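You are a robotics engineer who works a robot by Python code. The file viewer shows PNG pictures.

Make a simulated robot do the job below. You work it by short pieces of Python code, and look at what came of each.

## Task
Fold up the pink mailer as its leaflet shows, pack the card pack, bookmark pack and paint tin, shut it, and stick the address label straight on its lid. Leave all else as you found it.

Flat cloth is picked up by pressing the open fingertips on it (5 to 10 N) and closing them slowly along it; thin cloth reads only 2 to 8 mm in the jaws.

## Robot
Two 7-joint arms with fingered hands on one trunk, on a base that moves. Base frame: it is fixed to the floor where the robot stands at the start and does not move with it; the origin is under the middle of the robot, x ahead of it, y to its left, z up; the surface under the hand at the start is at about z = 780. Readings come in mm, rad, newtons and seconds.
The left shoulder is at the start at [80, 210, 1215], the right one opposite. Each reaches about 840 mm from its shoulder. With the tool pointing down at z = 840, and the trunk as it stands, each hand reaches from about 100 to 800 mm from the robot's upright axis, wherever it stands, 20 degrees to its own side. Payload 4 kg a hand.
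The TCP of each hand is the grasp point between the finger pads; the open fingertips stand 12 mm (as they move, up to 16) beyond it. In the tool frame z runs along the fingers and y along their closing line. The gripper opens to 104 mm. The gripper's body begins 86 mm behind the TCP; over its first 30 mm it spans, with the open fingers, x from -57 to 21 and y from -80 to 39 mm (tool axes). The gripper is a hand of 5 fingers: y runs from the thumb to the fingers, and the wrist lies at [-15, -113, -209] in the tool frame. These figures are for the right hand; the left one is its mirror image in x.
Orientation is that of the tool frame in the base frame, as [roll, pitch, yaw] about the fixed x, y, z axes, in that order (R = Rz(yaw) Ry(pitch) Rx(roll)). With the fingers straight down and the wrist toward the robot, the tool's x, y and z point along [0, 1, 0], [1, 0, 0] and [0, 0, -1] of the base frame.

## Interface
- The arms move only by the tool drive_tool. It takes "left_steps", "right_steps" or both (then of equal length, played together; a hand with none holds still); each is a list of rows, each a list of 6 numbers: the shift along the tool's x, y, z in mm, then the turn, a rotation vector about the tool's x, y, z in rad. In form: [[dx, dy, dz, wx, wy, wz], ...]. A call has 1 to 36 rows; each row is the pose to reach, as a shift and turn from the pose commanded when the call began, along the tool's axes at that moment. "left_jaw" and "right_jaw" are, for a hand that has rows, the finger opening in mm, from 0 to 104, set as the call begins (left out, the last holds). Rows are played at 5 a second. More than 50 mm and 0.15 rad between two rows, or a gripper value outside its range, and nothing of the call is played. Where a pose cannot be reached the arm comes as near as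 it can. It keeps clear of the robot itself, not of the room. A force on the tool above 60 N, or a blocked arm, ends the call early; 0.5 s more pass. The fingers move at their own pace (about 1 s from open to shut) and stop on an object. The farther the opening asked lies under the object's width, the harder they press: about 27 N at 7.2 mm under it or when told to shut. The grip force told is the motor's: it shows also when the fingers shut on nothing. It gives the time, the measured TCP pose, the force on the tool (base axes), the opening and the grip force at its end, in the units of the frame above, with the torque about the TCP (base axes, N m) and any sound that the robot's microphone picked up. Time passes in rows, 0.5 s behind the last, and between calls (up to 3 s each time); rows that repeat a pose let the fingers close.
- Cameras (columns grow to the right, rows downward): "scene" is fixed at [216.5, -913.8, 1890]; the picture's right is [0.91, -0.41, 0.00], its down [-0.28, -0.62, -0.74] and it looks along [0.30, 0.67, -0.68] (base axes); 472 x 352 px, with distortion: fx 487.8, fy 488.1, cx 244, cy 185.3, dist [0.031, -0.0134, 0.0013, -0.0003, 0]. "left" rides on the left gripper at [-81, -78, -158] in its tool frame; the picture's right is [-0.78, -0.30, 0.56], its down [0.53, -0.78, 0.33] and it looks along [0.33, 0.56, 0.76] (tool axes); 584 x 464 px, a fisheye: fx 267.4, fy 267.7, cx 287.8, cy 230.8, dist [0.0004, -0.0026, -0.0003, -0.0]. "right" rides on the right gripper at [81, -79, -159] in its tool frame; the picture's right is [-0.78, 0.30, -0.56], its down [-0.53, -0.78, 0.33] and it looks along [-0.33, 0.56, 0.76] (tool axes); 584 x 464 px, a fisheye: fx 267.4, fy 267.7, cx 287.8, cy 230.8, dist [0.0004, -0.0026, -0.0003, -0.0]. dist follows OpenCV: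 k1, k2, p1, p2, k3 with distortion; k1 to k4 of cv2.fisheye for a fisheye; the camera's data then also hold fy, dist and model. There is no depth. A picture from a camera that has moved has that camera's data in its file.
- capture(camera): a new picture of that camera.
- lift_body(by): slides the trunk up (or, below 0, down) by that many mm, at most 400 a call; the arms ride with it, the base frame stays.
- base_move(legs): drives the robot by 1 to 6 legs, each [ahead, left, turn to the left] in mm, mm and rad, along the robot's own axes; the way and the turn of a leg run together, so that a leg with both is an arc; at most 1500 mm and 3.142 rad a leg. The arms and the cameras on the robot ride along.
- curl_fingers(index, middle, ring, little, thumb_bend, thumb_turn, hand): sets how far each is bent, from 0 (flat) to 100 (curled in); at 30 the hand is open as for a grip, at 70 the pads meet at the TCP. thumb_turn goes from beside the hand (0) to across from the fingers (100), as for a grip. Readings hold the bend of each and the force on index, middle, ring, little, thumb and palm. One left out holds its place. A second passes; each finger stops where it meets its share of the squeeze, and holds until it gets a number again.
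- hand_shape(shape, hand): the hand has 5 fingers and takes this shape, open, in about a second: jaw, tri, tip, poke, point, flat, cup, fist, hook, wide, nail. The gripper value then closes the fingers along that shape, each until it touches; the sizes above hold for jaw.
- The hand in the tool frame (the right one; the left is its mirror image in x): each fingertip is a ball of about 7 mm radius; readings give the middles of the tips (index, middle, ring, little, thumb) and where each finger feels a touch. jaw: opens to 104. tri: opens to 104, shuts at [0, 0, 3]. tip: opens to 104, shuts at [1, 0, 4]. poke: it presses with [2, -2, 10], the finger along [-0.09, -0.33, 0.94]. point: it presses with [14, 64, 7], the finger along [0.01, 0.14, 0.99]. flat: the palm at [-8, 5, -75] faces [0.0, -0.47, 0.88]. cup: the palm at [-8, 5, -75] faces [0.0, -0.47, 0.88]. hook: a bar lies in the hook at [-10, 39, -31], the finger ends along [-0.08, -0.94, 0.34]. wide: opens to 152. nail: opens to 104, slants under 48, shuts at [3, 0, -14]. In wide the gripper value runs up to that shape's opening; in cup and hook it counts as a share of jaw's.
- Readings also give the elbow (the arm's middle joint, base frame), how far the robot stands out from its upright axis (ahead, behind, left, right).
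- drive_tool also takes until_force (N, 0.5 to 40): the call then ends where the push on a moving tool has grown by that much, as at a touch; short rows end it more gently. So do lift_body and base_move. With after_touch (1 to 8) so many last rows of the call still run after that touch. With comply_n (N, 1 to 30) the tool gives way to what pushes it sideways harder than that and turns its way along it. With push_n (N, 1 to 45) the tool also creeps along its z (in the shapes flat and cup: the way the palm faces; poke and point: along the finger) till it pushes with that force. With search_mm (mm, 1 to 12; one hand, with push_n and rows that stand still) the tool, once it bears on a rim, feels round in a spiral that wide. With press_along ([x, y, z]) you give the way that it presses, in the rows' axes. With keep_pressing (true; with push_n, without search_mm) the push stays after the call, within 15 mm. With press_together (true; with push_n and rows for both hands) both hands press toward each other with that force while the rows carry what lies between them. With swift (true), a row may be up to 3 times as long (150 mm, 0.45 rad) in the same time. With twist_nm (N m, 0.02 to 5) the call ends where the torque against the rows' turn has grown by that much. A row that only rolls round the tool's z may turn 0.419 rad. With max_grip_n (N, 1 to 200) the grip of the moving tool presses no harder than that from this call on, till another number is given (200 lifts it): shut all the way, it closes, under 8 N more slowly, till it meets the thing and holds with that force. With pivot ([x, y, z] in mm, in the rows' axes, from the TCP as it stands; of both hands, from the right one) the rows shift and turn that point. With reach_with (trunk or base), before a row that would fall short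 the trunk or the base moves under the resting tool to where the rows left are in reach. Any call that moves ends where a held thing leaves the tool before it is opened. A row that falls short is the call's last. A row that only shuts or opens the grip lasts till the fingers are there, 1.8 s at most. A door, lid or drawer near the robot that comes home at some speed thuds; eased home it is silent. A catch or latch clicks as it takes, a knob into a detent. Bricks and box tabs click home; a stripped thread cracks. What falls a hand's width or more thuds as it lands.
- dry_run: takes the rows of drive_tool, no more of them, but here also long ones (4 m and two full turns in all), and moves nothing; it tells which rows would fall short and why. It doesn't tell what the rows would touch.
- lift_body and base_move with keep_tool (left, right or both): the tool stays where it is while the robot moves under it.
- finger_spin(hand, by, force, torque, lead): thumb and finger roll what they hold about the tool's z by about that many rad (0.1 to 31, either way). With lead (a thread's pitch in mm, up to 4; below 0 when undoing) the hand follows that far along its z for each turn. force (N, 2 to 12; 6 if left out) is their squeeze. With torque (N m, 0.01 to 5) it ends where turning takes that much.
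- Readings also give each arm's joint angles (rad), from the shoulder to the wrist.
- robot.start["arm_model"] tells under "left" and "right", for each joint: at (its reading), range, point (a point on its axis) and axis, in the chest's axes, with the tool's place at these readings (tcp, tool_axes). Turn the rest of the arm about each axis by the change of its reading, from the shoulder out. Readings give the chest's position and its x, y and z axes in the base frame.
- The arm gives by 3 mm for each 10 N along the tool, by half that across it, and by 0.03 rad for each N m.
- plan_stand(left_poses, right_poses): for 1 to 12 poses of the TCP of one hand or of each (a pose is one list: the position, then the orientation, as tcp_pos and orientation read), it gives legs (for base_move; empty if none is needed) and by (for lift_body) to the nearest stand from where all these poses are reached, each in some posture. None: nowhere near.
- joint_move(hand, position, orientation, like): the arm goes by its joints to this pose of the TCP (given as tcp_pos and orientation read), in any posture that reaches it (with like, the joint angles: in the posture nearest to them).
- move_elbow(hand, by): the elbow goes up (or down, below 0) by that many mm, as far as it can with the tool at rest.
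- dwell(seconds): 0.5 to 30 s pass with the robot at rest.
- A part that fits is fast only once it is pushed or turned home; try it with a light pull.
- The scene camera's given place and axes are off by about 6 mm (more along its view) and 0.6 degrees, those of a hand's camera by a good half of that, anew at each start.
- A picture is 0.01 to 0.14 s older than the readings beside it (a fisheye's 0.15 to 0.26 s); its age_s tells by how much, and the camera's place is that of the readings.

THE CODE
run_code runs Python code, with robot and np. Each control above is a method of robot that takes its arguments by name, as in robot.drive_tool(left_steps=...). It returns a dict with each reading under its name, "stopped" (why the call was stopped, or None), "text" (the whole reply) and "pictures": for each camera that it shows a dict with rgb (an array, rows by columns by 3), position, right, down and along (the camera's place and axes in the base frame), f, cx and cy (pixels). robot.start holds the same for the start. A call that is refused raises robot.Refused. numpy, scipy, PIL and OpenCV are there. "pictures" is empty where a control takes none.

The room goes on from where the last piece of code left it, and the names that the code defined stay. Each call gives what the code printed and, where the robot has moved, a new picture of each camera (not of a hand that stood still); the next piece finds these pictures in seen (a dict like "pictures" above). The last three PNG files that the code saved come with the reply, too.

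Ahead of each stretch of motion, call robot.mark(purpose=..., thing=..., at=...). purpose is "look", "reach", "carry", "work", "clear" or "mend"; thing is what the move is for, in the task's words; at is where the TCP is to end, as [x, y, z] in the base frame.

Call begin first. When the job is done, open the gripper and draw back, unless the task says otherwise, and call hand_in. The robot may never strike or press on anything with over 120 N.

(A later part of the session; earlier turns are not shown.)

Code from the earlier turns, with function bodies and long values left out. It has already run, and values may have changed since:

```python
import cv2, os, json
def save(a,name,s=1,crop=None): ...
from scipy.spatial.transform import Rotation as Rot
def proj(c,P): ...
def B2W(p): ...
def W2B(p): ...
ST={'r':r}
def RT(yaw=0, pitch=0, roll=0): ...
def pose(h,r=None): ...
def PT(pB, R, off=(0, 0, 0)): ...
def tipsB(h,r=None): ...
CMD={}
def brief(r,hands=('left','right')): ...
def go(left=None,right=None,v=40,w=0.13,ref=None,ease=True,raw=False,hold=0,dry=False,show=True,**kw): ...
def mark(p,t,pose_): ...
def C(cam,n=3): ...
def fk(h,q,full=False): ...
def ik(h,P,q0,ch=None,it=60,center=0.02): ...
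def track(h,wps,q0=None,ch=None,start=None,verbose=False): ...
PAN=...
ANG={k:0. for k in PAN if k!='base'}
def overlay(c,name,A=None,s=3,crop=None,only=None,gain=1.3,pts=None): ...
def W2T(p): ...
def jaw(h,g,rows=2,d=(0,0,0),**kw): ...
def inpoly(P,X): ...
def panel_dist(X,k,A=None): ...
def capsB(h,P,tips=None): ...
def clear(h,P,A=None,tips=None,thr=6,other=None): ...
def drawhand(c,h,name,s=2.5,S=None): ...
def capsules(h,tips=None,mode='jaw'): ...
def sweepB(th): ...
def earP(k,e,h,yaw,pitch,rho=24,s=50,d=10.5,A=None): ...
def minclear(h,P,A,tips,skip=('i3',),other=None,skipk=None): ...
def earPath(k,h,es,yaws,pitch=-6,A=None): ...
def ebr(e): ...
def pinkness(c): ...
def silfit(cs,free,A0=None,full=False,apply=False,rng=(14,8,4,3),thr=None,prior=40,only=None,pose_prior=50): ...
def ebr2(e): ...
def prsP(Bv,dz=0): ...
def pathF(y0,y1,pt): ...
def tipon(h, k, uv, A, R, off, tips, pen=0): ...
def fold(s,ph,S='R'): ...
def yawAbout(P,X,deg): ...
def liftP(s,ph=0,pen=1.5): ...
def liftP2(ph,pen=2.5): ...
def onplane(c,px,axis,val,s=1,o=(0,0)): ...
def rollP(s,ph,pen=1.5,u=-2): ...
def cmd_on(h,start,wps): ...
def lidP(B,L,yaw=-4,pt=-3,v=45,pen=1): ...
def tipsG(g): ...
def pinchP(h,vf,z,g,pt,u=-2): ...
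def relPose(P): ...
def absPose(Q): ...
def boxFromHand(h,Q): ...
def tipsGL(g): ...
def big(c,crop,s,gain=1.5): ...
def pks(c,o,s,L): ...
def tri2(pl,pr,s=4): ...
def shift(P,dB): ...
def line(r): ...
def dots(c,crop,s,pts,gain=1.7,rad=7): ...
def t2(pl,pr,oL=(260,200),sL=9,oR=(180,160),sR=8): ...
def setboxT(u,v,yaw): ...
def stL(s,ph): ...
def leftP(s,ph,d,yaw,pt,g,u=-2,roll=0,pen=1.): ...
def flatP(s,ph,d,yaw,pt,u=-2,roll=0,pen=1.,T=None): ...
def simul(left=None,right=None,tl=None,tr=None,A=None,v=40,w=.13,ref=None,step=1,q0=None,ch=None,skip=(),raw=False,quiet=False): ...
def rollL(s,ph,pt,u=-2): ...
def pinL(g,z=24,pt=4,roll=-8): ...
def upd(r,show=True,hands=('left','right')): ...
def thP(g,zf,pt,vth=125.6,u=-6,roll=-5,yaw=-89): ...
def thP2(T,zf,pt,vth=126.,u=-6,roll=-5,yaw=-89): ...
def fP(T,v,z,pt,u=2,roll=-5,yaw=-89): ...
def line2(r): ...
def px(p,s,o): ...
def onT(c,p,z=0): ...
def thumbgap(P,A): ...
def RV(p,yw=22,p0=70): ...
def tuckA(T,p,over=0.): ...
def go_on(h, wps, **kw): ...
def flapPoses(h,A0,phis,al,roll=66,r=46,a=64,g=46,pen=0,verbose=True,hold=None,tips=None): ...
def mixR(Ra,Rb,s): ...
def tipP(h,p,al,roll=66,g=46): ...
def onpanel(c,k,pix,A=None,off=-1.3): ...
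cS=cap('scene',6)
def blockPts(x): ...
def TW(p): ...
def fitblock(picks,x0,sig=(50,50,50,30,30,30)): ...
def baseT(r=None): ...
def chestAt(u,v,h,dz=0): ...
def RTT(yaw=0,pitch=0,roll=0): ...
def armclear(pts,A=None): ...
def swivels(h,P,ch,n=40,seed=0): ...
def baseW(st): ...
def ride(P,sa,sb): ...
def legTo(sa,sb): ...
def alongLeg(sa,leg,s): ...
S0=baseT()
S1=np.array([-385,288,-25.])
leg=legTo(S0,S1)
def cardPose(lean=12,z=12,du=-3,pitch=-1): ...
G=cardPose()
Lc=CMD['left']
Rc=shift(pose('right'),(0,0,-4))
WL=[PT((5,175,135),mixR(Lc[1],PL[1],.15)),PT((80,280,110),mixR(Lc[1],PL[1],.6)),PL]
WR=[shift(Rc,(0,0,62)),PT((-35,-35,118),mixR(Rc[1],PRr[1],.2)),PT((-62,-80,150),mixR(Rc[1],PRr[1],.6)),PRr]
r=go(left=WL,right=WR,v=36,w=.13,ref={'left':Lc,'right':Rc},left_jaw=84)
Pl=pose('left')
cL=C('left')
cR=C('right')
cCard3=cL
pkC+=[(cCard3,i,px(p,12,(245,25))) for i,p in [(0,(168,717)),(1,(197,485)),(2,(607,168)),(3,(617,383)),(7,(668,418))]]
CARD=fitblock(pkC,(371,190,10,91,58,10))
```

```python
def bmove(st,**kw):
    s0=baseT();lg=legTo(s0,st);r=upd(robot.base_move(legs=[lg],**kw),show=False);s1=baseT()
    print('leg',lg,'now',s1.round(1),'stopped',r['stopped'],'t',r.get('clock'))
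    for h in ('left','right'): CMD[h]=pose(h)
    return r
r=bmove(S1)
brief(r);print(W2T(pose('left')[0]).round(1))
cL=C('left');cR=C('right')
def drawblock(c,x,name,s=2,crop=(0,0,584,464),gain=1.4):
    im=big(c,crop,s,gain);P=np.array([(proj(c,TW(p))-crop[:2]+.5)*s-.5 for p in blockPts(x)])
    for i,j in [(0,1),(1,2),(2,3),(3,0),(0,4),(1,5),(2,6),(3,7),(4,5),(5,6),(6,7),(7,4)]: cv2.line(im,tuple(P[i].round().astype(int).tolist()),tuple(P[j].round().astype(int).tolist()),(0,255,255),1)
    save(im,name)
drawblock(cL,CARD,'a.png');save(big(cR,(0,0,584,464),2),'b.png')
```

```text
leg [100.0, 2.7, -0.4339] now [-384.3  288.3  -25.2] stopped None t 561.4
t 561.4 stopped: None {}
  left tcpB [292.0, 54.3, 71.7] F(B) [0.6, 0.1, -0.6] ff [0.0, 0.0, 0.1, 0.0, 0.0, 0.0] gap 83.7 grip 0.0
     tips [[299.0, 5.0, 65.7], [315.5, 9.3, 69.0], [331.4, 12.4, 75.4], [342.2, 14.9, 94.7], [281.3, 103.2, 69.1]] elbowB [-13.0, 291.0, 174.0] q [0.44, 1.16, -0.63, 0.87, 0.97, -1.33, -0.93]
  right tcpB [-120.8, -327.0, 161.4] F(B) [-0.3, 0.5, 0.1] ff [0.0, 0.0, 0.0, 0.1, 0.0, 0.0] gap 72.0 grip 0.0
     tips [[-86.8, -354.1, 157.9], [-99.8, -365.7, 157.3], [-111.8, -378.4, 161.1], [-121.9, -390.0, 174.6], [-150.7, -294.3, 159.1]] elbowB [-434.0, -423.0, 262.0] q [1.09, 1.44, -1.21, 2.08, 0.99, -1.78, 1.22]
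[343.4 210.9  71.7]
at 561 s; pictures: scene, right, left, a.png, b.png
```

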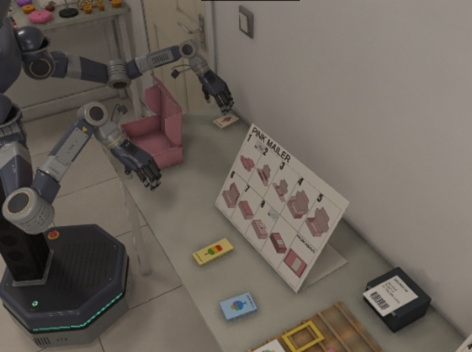

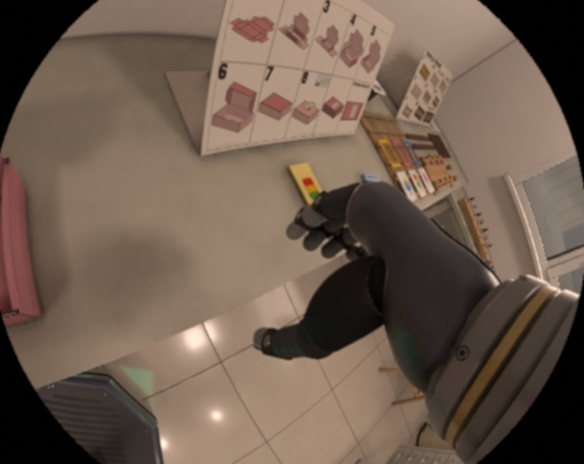

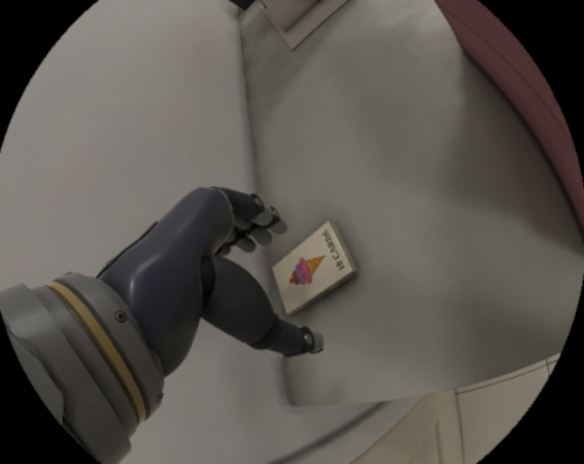

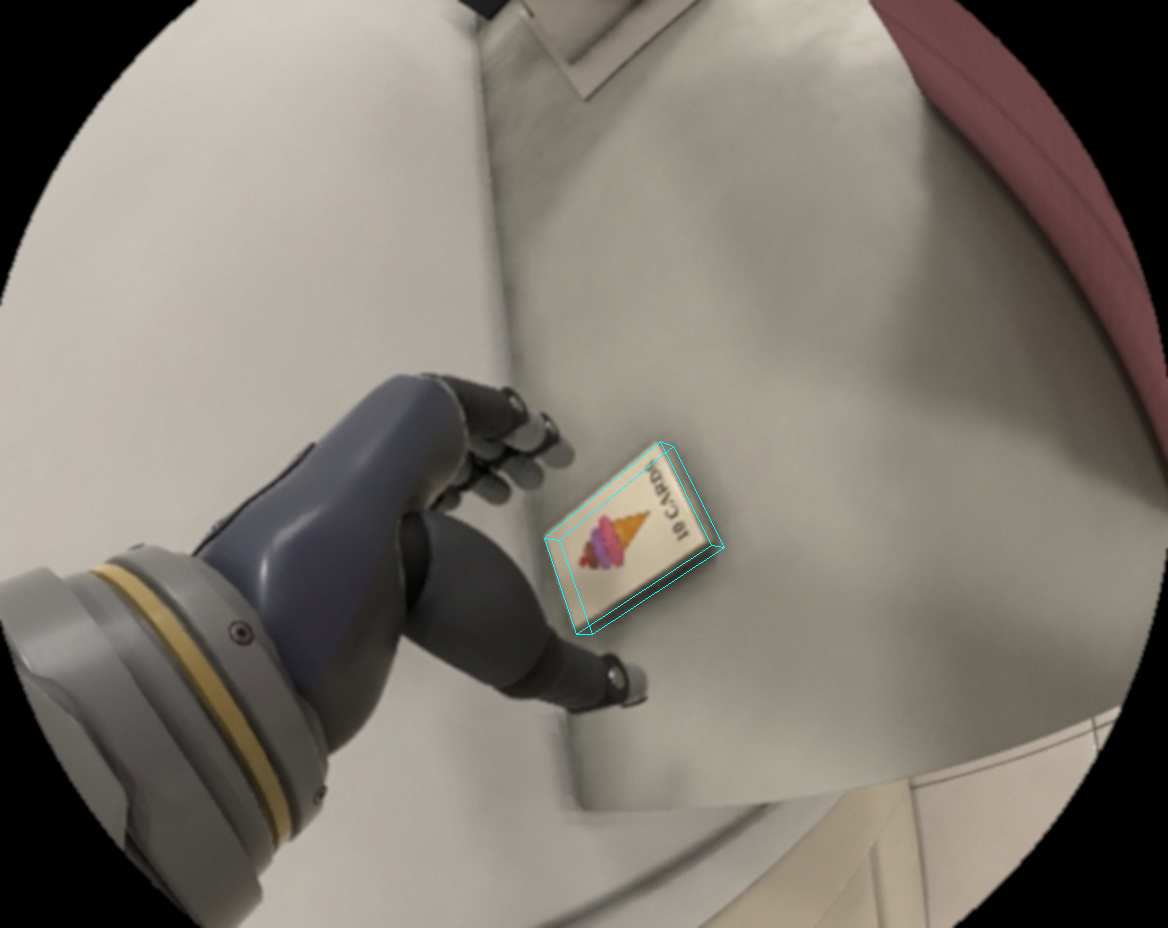

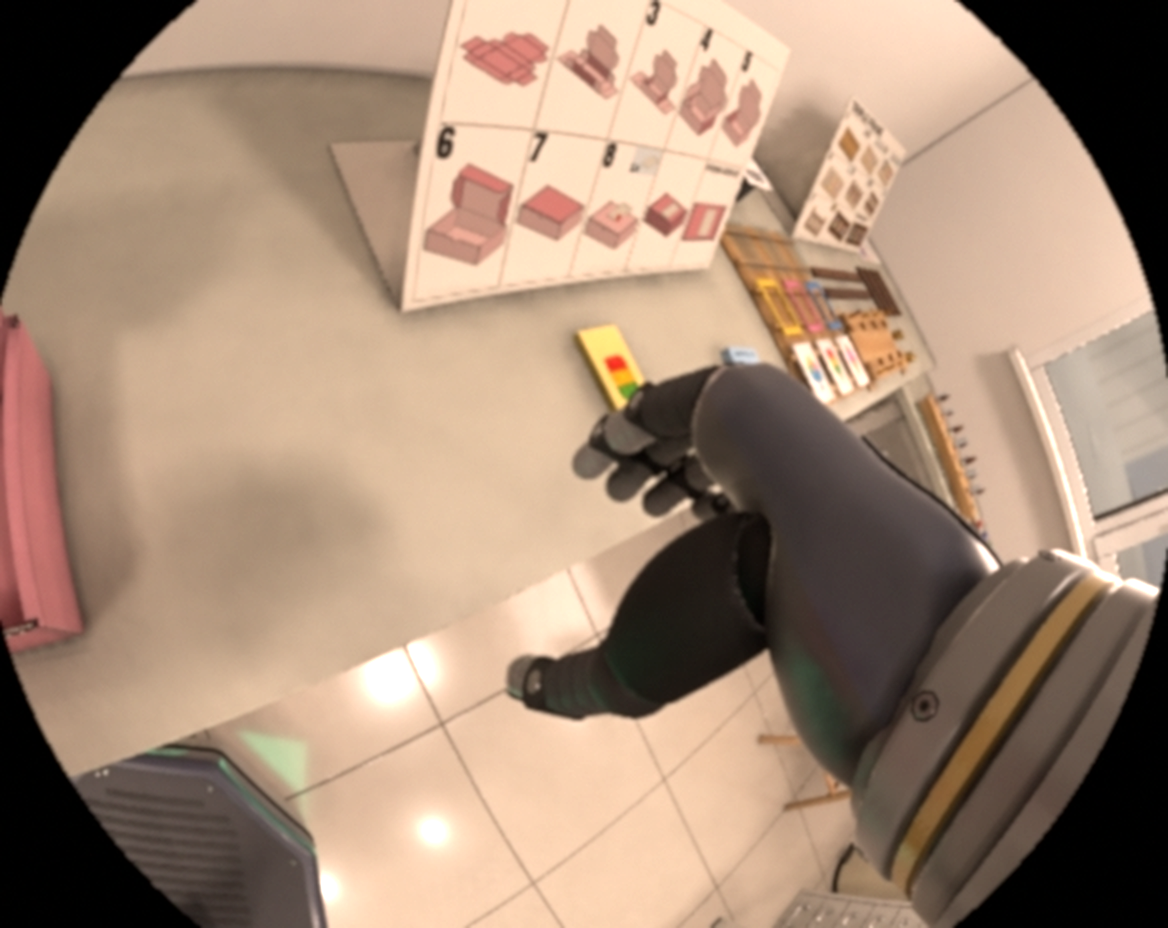

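```python
cCard4=cL;cBk1=cR
save(big(cL,(260,210,370,325),9,1.4),'a.png')
```

```text
at 561 s; pictures: a.png
```

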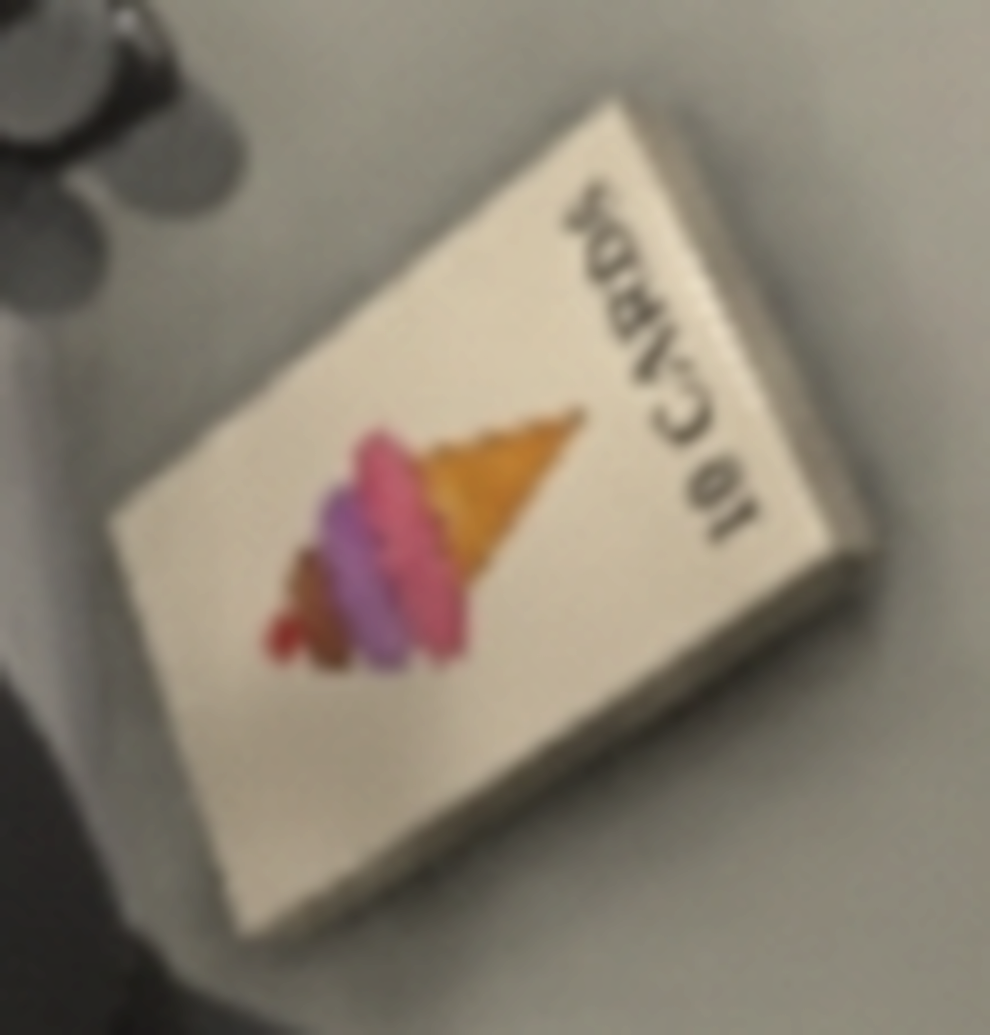

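```python
pk4=[(cCard4,i,px(p,9,(260,210))) for i,p in [(0,(238,945)),(1,(106,520)),(2,(614,93)),(3,(836,548)),(7,(880,555)),(6,(660,125))]]
CARD=fitblock(pkC+pk4*3,(369,190,11,91,59,11))
G=cardPose(lean=12,z=13.6,du=-4,pitch=-0.8);tl=np.array(ST['r']['left_fingertips'])
print(np.round([W2T(G[0]+G[1]@t) for t in tl],1).tolist())
X,Rr,N=capsB('left',G,tl);T=W2T(B2W(X));print('wall gap',(433-T[:,0]-Rr).min())
Gm=(G[0]+[0,0,28],G[1])
print(track('left',[Gm,G])[:2],armclear(ik('left',G,np.array(ST['r']['left_joint angles']),it=9)[4]))
mark('reach','card pack',G)
r=go(left=[Gm,G],v=16,w=.1,ref=dict(CMD))
print(np.round(W2T(B2W(tipsB('left'))),1).tolist())
cL=C('left');drawblock(cL,CARD,'a.png')
```

```text
block [372.  186.7  11.2  90.7  58.5   9.5] res [[0.0, -0.1], [-0.4, -0.1], [-0.5, -0.2], [-0.4, -1.0], [2.1, 1.0], [0.9, 0.4], [1.9, -0.5], [1.4, -0.1], [0.2, 0.3], [-0.3, 0.6], [-0.4, 0.4], [-0.6, 0.4], [-0.9, 0.7], [0.4, -0.2], [-0.2, 0.6], [-0.0, 0.3], [-0.0, 0.2], [0.3, 0.3], [0.3, -1.1], [0.4, -0.2], [-0.2, 0.6], [-0.0, 0.3], [-0.0, 0.2], [0.3, 0.3], [0.3, -1.1], [0.4, -0.2], [-0.2, 0.6], [-0.0, 0.3], [-0.0, 0.2], [0.3, 0.3], [0.3, -1.1]]
[[372.4, 137.0, 7.8], [389.1, 140.4, 11.2], [405.1, 142.7, 17.6], [415.9, 144.7, 36.9], [359.8, 236.0, 10.8]]
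wall gap 9.93251640733996
(np.float64(0.0), np.float64(0.51)) (41, 147)
t 562.9 stopped: None {}
  left tcpB [317.1, 30.9, 11.9] F(B) [-0.2, 1.1, 2.1] ff [1.5, 0.0, 0.0, 0.0, 0.1, 0.0] gap 83.7 grip 0.0
     tips [[323.5, -18.5, 6.2], [340.1, -14.4, 9.6], [355.9, -11.4, 16.0], [366.6, -9.0, 35.4], [306.9, 79.8, 8.9]] elbowB [-8.0, 259.0, 177.0] q [0.32, 1.18, -0.61, 0.58, 0.99, -1.15, -1.09]
   ['left_touch: [[-10.4, 54.7, 11.0], -, -, -, -]', "left joints allow a turn about the tool's z of: [0.175, -2.269]"]
[[371.5, 136.7, 6.2], [388.2, 140.0, 9.6], [404.2, 142.2, 16.0], [415.0, 144.2, 35.4], [359.4, 235.7, 8.9]]
at 563 s; pictures: scene, left, a.png
```

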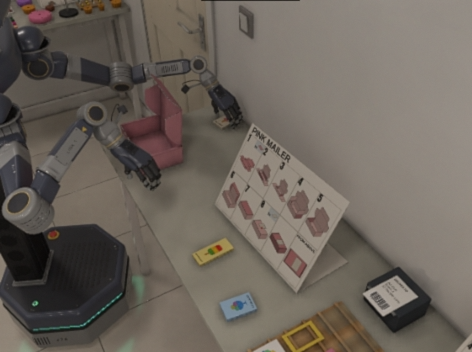

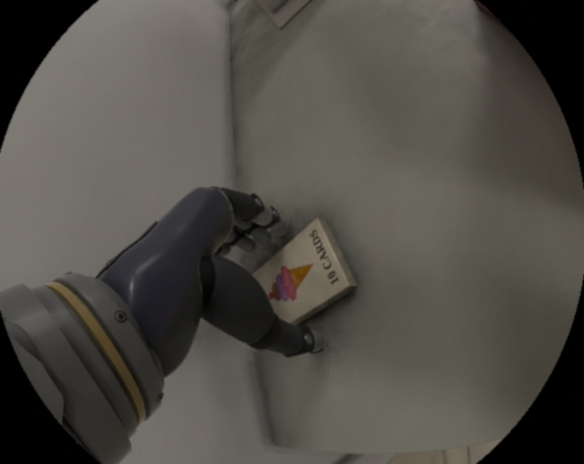

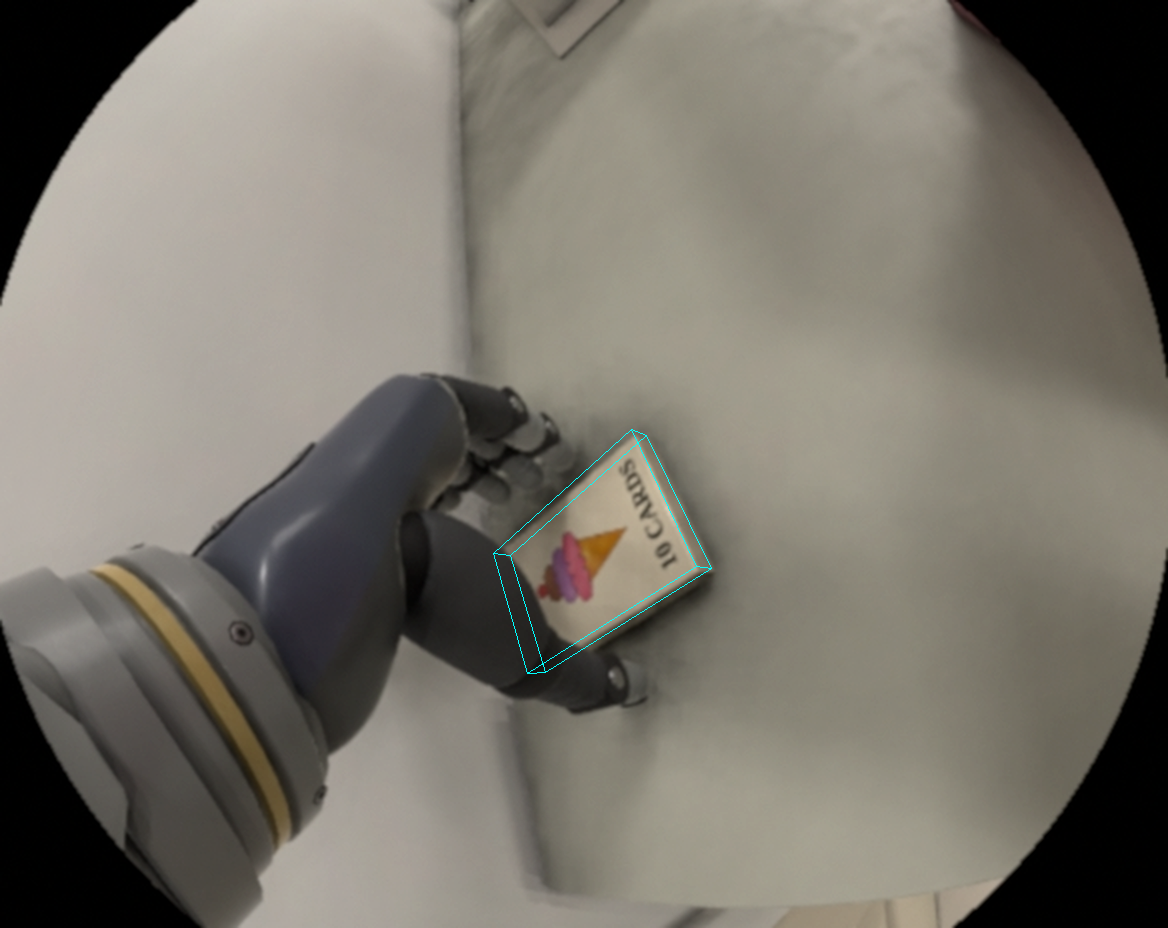

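```python
cCard5=cL
R_=RTT(CARD[2]-90,0.9,7.5);Pm=pose('left');err=Pm[0]-CMD['left'][0];print(err.round(1))
G2=(TW((CARD[0]-6,CARD[1]+1,12.0)),R_)
print(np.round([W2T(G2[0]+G2[1]@t) for t in tipsGL(60)],1).tolist())
X,Rr,N=capsB('left',G2,tipsGL(70));T=W2T(B2W(X));print('wall gap',(433-T[:,0]-Rr).min(),track('left',[G2])[:2],armclear(ik('left',G2,np.array(ST['r']['left_joint angles']),it=9)[4]))
G2c=(G2[0]+[0,0,1.4],G2[1])
print(go(left=[G2c],ref=dict(CMD),dry=True)['text'][:40])
```

```text
[-0.6 -0.4 -1.7]
[[367.8, 149.9, 7.6], [384.3, 153.2, 10.1], [399.9, 156.3, 15.9], [413.7, 157.7, 30.1], [358.9, 224.2, 8.8]]
wall gap 9.94236320933038 (np.float64(0.0), np.float64(0.39)) (45, 154)
1 rows: every row is in reach
left fingertips at the last pose, as now bent (base frame): [[812.0, 533.0, 790.0], [828.0, 538.0, 792.0], [844.0, 542.0, 797.0], [856.0, 546.0, 815.0], [789.0, 629.0, 790.0]]
every row is in reach
left fingertips at
at 563 s; pictures: scene
```

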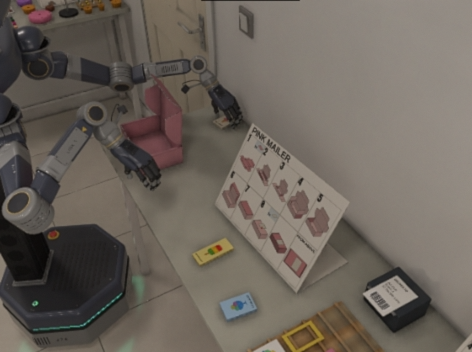

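```python
G2=(TW((CARD[0]-6,CARD[1]+1,12.9)),RTT(CARD[2]-90,1.6,7.5))
r=go(left=[G2]*5,raw=True,ref=dict(CMD),left_jaw=50,max_grip_n=10)
print(np.round(W2T(B2W(tipsB('left'))),1).tolist())
cL=C('left');drawblock(cL,CARD,'a.png',s=6,crop=(220,190,380,370))
```

```text
t 564.3 stopped: None {}
  left tcpB [316.3, 33.1, 12.0] F(B) [-0.4, -0.3, 2.5] ff [5.1, 2.6, 1.9, 0.0, 10.9, 0.0] gap 52.2 grip 9.5
     tips [[318.7, 0.3, 8.4], [334.7, 4.7, 10.4], [350.4, 11.7, 15.6], [363.0, 14.5, 29.9], [308.6, 69.1, 8.0]] elbowB [-6.0, 251.0, 186.0] q [0.31, 1.21, -0.56, 0.48, 1.05, -1.18, -1.15]
   ['left_touch: [[-6.2, 26.1, 4.2], [11.5, 26.9, 2.9], [27.2, 27.4, 6.4], -, [-1.4, -31.4, 4.3]]', "left joints allow a turn about the tool's z of: [0.175, -2.269]"]
[[367.5, 155.7, 8.4], [383.8, 159.3, 10.4], [399.7, 165.6, 15.6], [412.5, 167.8, 29.9], [360.7, 224.8, 8.0]]
at 564 s; pictures: scene, left, a.png
```

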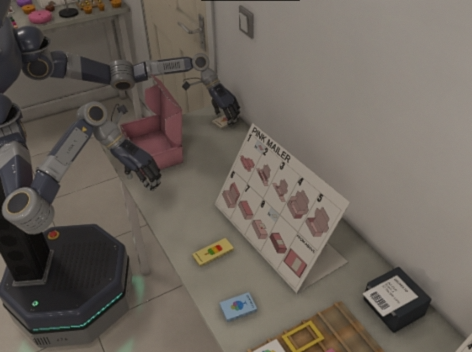

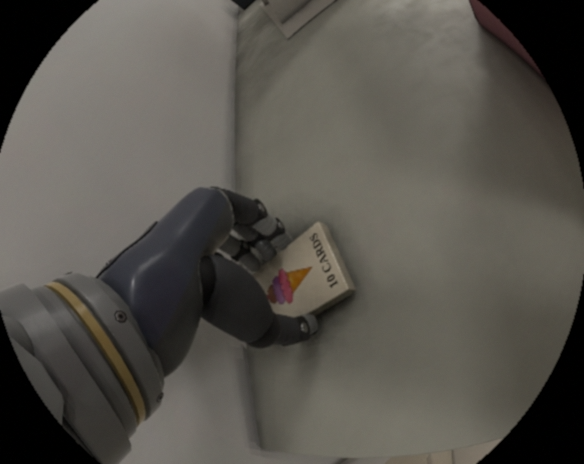

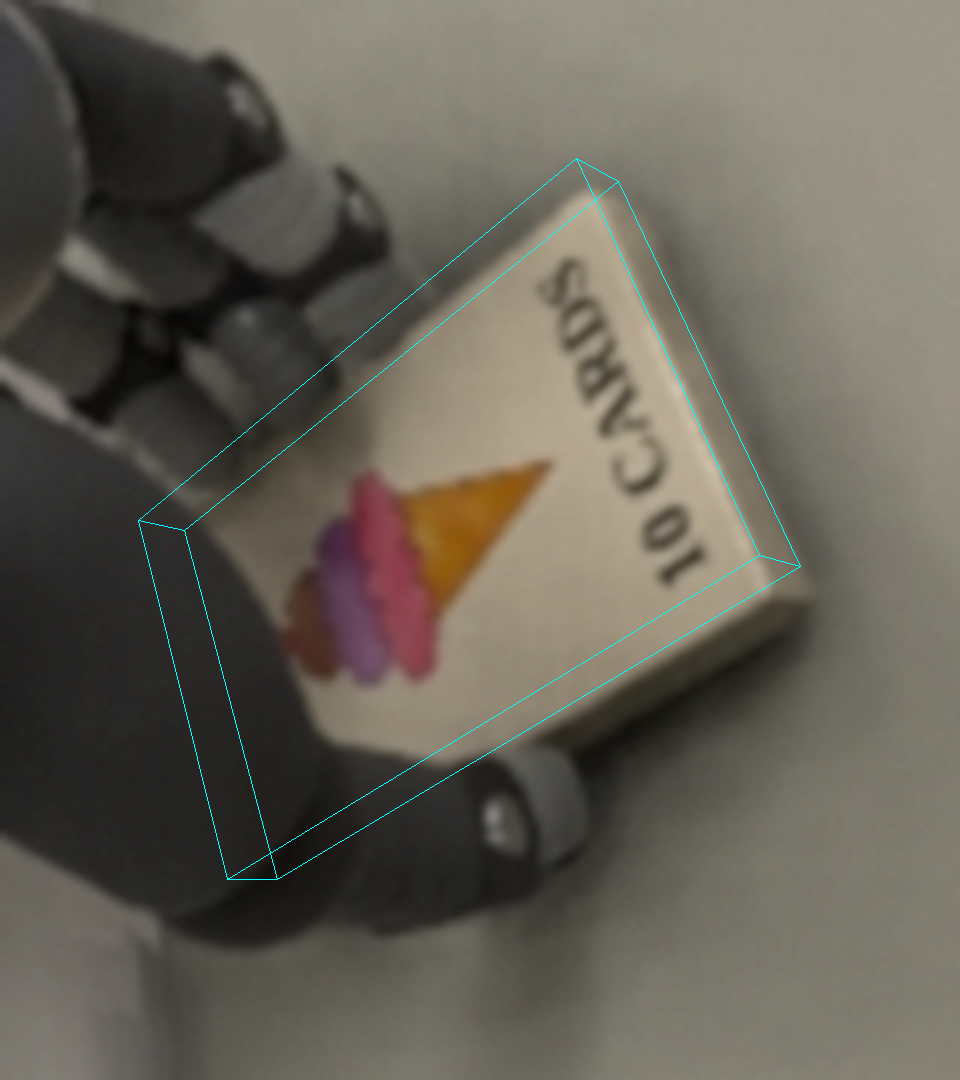

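```python
Gg=pose('left')
W=[(G2[0]+[0,0,12],G2[1]),(G2[0]+TW((-25,18,62))-TW((0,0,0)),G2[1])]
mark('carry','card pack',PT((0,0,15),RT()))
r=go(left=W,v=15,w=.1,ref=dict(CMD))
cL=C('left');save(big(cL,(200,170,400,390),5),'a.png')
```

```text
t 565.7 stopped: None {}
  left tcpB [289.2, 50.6, 72.9] F(B) [-0.3, 0.0, -0.4] ff [4.6, 2.4, 0.5, 0.1, 7.3, 0.0] gap 51.8 grip 7.5
     tips [[291.7, 17.9, 69.4], [307.7, 22.2, 71.4], [321.9, 29.8, 78.3], [335.2, 33.7, 91.2], [281.2, 87.4, 68.9]] elbowB [-10.0, 278.0, 176.0] q [0.41, 1.18, -0.56, 0.79, 1.01, -1.36, -0.97]
   ['left_touch: [[-5.5, 27.7, 4.1], [10.3, 26.0, 3.5], [27.8, 27.7, 7.3], -, [0.0, -31.3, 2.9]]', "left joints allow a turn about the tool's z of: [0.524, -2.618]"]
at 566 s; pictures: scene, left, a.png
```

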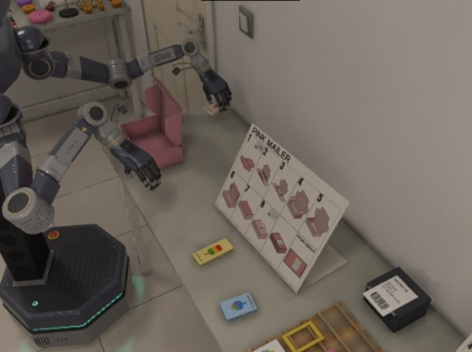

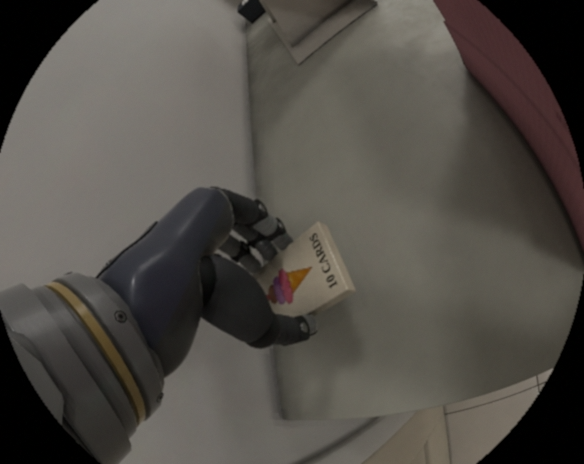

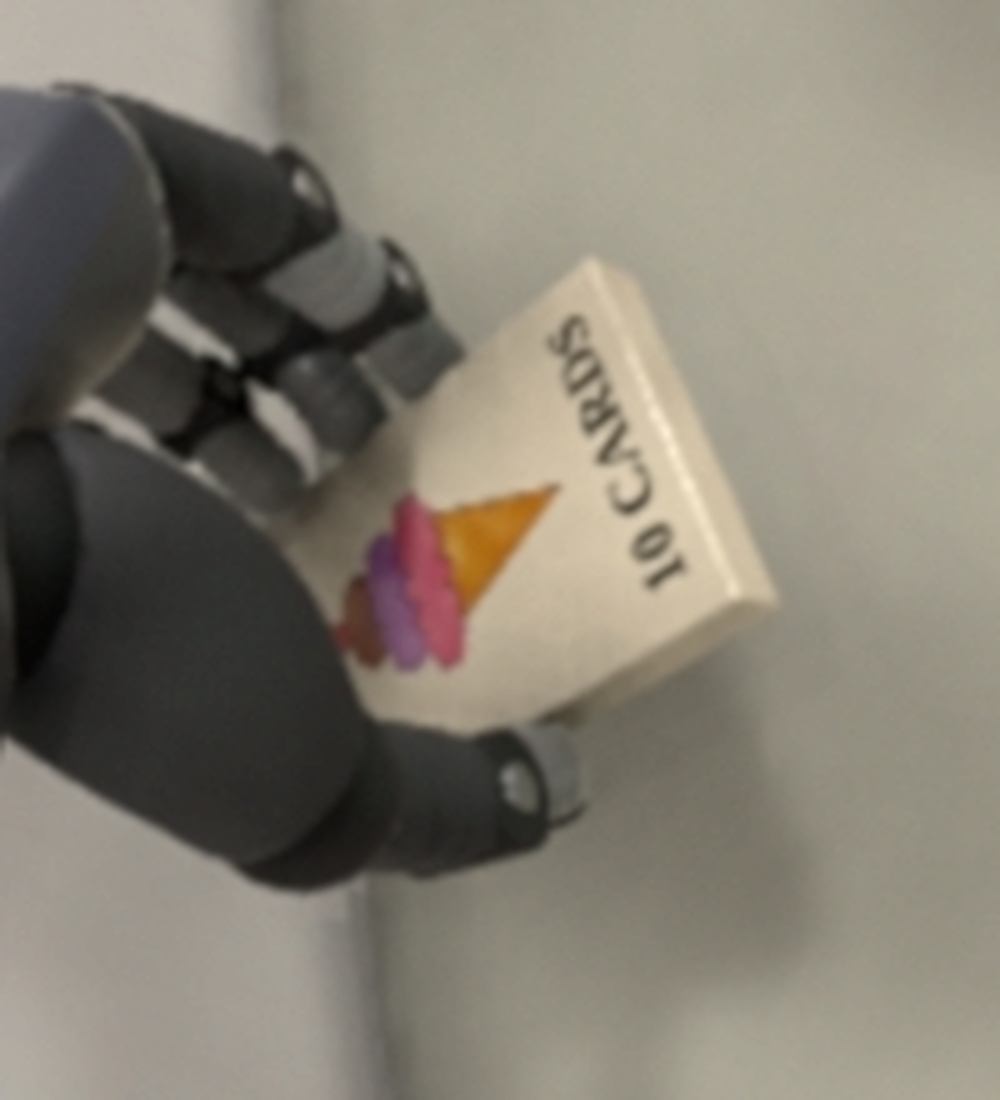

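```python
Sa=baseT();S2=np.array([-440,110,0.]);leg=legTo(Sa,S2);print(leg)
Pl=pose('left');Pr=pose('right')
def armpts(h,ch,q=None):
    _,_,pts,_=fk(h,np.array(ST['r'][h+'_joint angles']) if q is None else q,True);return W2B(pts@ch[1].T+ch[0])
for s in np.linspace(0,1,7):
    st=alongLeg(Sa,leg,s);ch=chestAt(*st);pl,pr=ride(Pl,Sa,st),ride(Pr,Sa,st)
    print(st.round(),W2T(pl[0]).round(),minclear('left',pl,ANG,None),armclear(armpts('left',ch)),'|',W2T(pr[0]).round(),minclear('right',pr,ANG,None),armclear(armpts('right',ch)))
```

```text
[-15.7, -187.7, 0.4394]
[-384.  288.  -25.] [340. 207.  73.] (49, 'L:cam') (67, 156) | [ -88. -151.  161.] (99, '') (289, 318)
[-399.  261.  -21.] [330. 233.  73.] (38, 'L:cam') (73, 158) | [ -71. -156.  161.] (99, '') (285, 310)
[-411.  232.  -17.] [317. 257.  73.] (33, 'L:cam') (81, 159) | [ -54. -159.  161.] (99, '') (281, 300)
[-422.  202.  -13.] [303. 281.  73.] (36, 'fL:cam') (91, 159) | [ -37. -162.  161.] (99, '') (277, 287)
[-430.  172.   -8.] [287. 304.  73.] (44, 'fL:cam') (101, 158) | [ -19. -163.  161.] (99, '') (272, 272)
[-436.  141.   -4.] [269. 325.  73.] (55, 'fL:cam') (111, 155) | [  -2. -163.  161.] (99, '') (267, 254)
[-440.  110.   -0.] [250. 345.  73.] (63, 'table:i3') (121, 152) | [  15. -161.  161.] (99, '') (262, 238)
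at 566 s; pictures: none, as the robot has not moved
```

```python
r=bmove(S2);brief(r)
cR=C('right');cBk2=cR;cL=C('left')
save(big(cR,(0,0,584,464),2),'a.png');overlay(cL,'b.png',s=2)
print(W2T(pose('left')[0]).round(1),W2T(pose('right')[0]).round(1))
```

```text
leg [-15.7, -187.7, 0.4394] now [-4.364e+02  1.133e+02  3.000e-01] stopped None t 567.9
t 567.9 stopped: None {}
  left tcpB [194.7, 181.8, 73.7] F(B) [-0.5, -0.5, 0.4] ff [4.5, 2.3, 0.6, 0.0, 7.3, 0.1] gap 51.7 grip 7.3
     tips [[210.8, 153.2, 70.2], [223.5, 164.0, 72.1], [233.2, 176.9, 79.0], [243.6, 186.0, 91.9], [171.9, 211.8, 69.7]] elbowB [-174.0, 265.0, 176.0] q [0.41, 1.18, -0.56, 0.8, 1.01, -1.36, -0.97]
  right tcpB [-17.7, -332.0, 161.1] F(B) [0.4, 0.5, 0.2] ff [0.1, 0.1, 0.1, 0.0, 0.0, 0.0] gap 72.0 grip 0.1
     tips [[24.6, -342.0, 157.6], [17.8, -358.0, 157.0], [12.4, -374.6, 160.9], [8.2, -389.4, 174.3], [-58.7, -315.2, 158.8]] elbowB [-261.0, -551.0, 262.0] q [1.1, 1.44, -1.21, 2.08, 0.99, -1.78, 1.22]
   ['left_touch: [[-5.7, 26.8, 3.8], [10.6, 26.8, 4.7], [28.4, 26.8, 7.4], -, [0.8, -31.6, 2.4]]']
[252.1 342.7  73.7] [  16.3 -160.8  161.1]
at 568 s; pictures: scene, right, left, a.png, b.png
```

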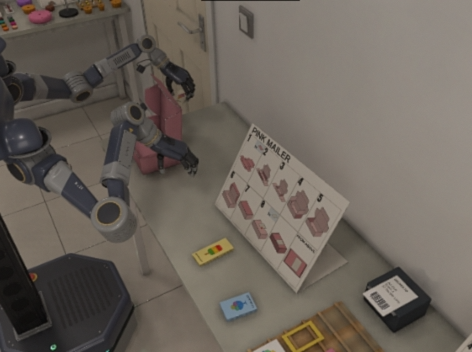

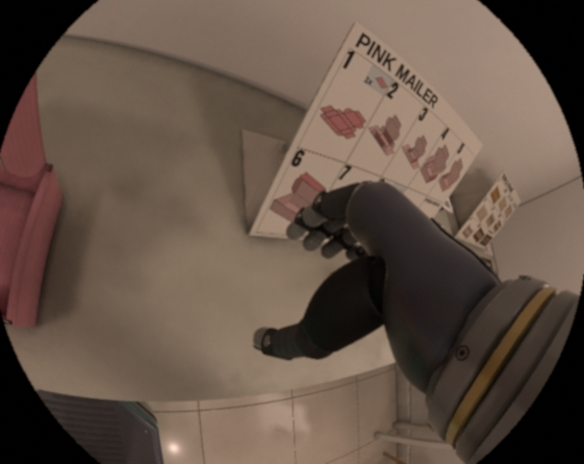

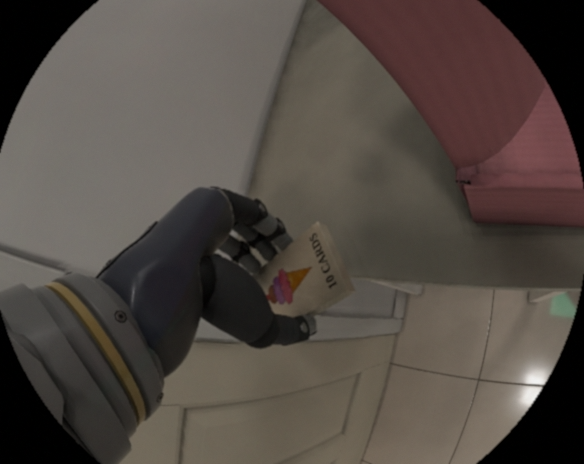

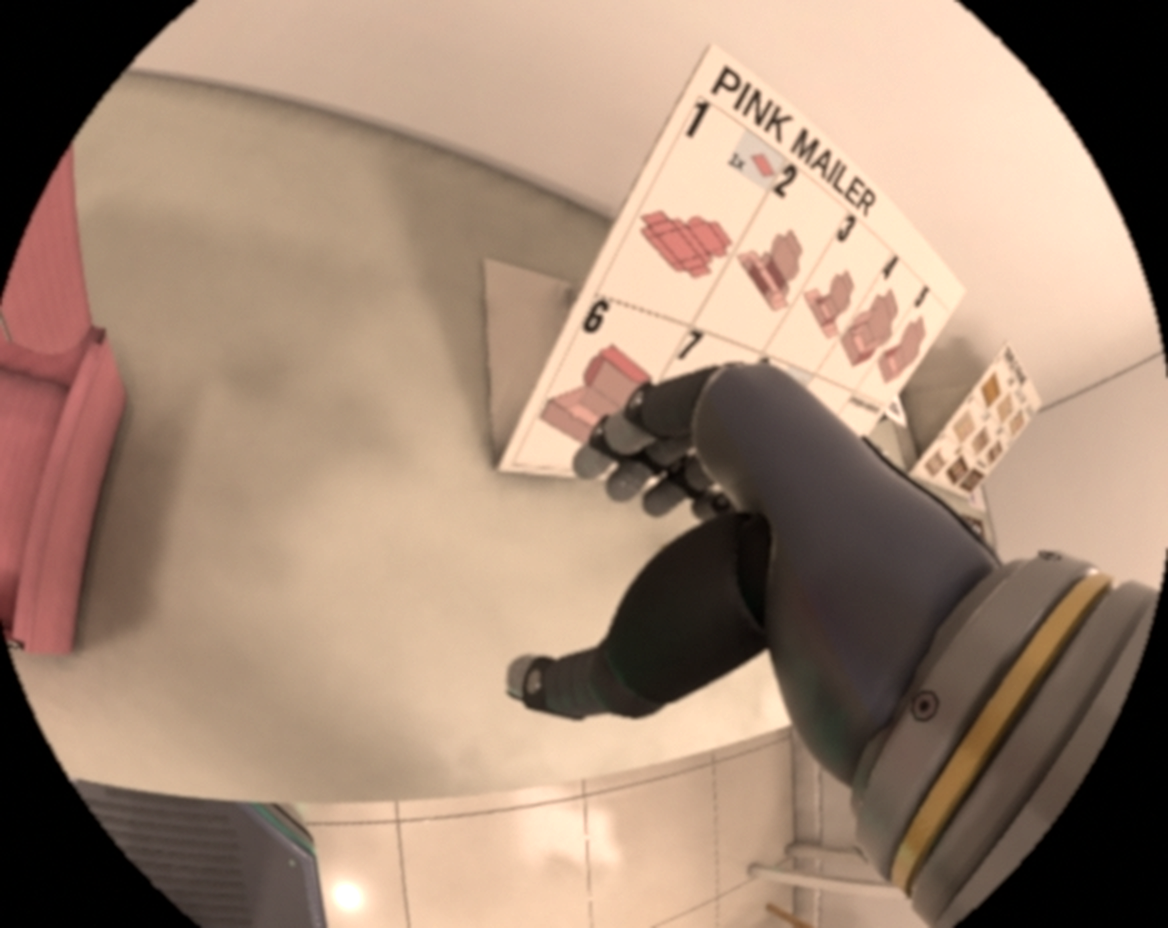

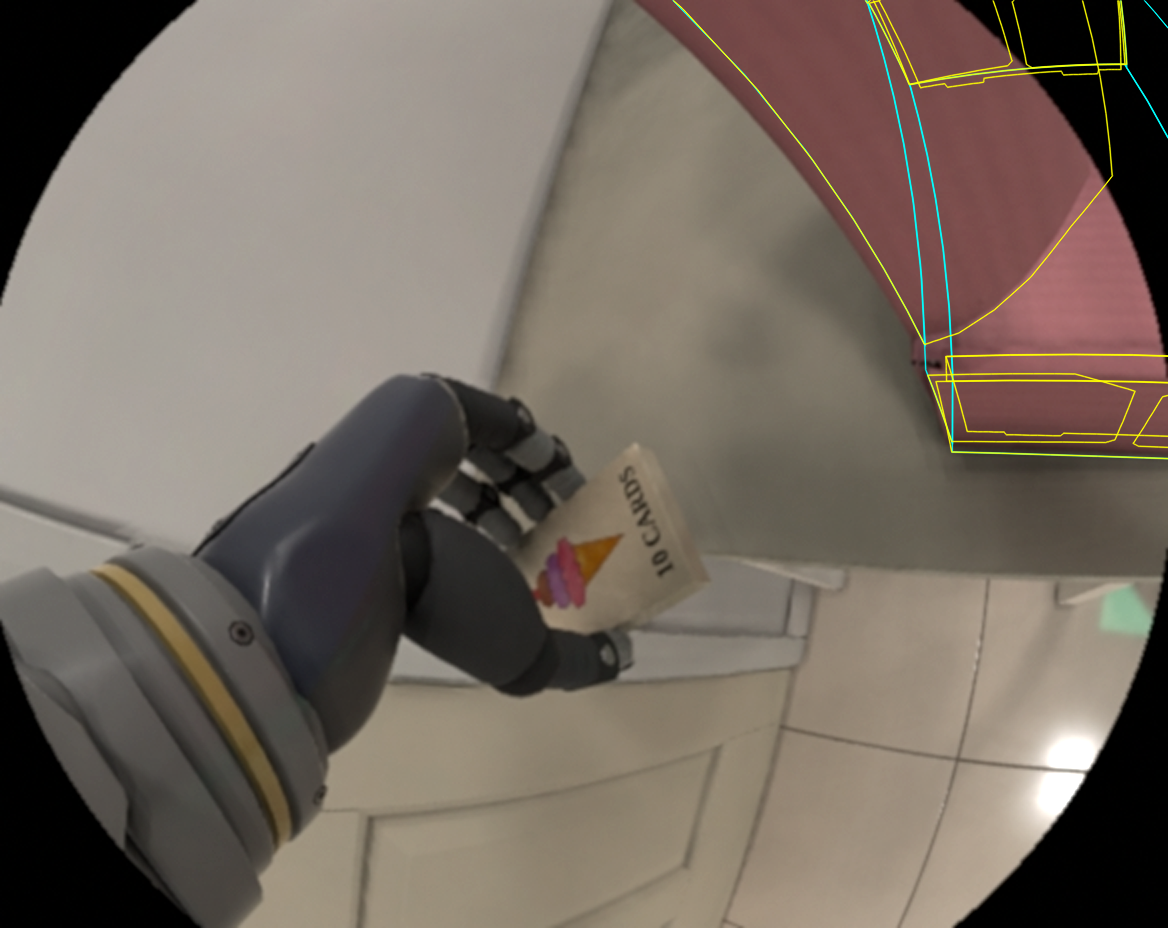

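```python
print([onT(cBk1,px(p,2,(0,0)),10).round(1).tolist() for p in [(577,331),(614,325),(620,409),(645,383),(724,350),(752,348)]])
print([onT(cS,px(p,8,(180,220)),10).round(1).tolist() for p in [(365,141),(433,226),(160,362),(94,277),(552,575),(618,708),(377,800),(315,660)]])
# the pack in the hand
cw=TW((CARD[0]-0.5,CARD[1]+3.5,5));offC=Gg[1].T@(cw-Gg[0]);print('offset',offC.round(1))
RC=RT(0,1.6,7.5);PC=PT((-2,0,3.1+5.6),RC,offC);print(W2B(PC[0]).round(1),clear('left',PC,ANG,tipsGL(68),thr=15))
Lc=CMD['left']
WL=[PT((120,205,98),mixR(Lc[1],RC,.15)),PT((20,200,118),mixR(Lc[1],RC,.45)),PT((-42,135,122),mixR(Lc[1],RC,.75)),PT((-38,50,116),RC),shift(PC,(-4,4,82))]
tl=np.array(ST['r']['left_fingertips'])
q,out=simul(left=WL,tl=tl,A=ANG,v=34,w=.12,ref=dict(CMD))
def itemclear(P,off,dims,Ritem,A=None):
    g=np.array(np.meshgrid(*[np.linspace(-d/2,d/2,7) for d in dims])).reshape(3,-1).T
    X=W2B(P[0]+(g@Ritem.T+off)@P[1].T);return round(float(min(panel_dist(X,k,A).min() for k in PAN)),1)
RiC=Gg[1].T@Rot.from_euler('z',CARD[2]+5.81,degrees=True).as_matrix()
print([itemclear(P,offC,(91,59,11),RiC) for P in out['left']])
```

```text
[[70.4, -353.6, 10.0], [71.9, -400.9, 10.0], [-5.8, -360.4, 10.0], [11.1, -404.3, 10.0], [27.9, -554.3, 10.0], [24.1, -616.7, 10.0]]
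[[66.2, -371.2, 10.0], [68.2, -419.8, 10.0], [-45.6, -426.1, 10.0], [-49.3, -379.5, 10.0], [29.1, -572.8, 10.0], [21.6, -628.2, 10.0], [-62.8, -618.8, 10.0], [-55.6, -562.6, 10.0]]
offset [ 4.1 -0.9  7.6]
[-1.3 -5.  15.7] {'B:m1': 9, 'B:m2': 10, 'B:m3': 15, 'B:r1': 12, 'B:r2': 13, 'F:t1': 7, 'F:t2': 11, 'L:m1': 14, 'L:m2': 15, 'L:r1': 14, 'base:i3': 4, 'base:m3': 6, 'base:r3': 12, 'base:t3': 3, 'table:i3': 5, 'table:m3': 8, 'table:r3': 14, 'table:t3': 5}
 0 | l [180, 186, 79] (68, 'fL:cam') ik 0 mg 0.63 elb [-185, 272, 171]
 1 | l [150, 196, 88] (68, 'L:palm') ik 0 mg 0.58 elb [-207, 290, 156]
 2 | l [121, 205, 98] (57, 'fL:palm') ik 0 mg 0.55 elb [-229, 308, 147]
 3 | l [89, 203, 104] (47, 'fL:palm') ik 0 mg 0.53 elb [-253, 322, 138]
 4 | l [57, 202, 111] (46, 'fL:palm') ik 0 mg 0.51 elb [-276, 335, 135]
 5 | l [25, 200, 117] (46, 'fL:palm') ik 0 mg 0.49 elb [-298, 350, 136]
 6 | l [1, 180, 119] (30, 'fL:palm') ik 0 mg 0.48 elb [-306, 359, 144]
 7 | l [-21, 157, 121] (17, 'fL:i1') ik 0 mg 0.45 elb [-304, 370, 160]
 8 | l [-42, 133, 122] (14, 'fL:m1') ik 0 mg 0.42 elb [-291, 379, 188]
 9 | l [-40, 100, 120] (4, 'fL:m1') ik 0 mg 0.40 elb [-252, 372, 225]
10 | l [-39, 68, 117] (10, 'fL:r1') ik 0 mg 0.37 elb [-212, 351, 263]
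11 | l [-30, 38, 112] (22, 'fL:l1') ik 0 mg 0.37 elb [-182, 324, 289]
12 | l [-14, 12, 102] (30, 'F:t3') ik 0 mg 0.42 elb [-163, 299, 299]
13 | l [-5, -1, 98] (25, 'L:m1') ik 0 mg 0.44 elb [-154, 286, 304]
[83.0, 67.5, 56.1, 43.4, 44.4, 44.5, 32.0, 34.3, 37.6, 35.2, 32.8, 33.3, 37.0, 42.1]
at 568 s; pictures: none, as the robot has not moved
```

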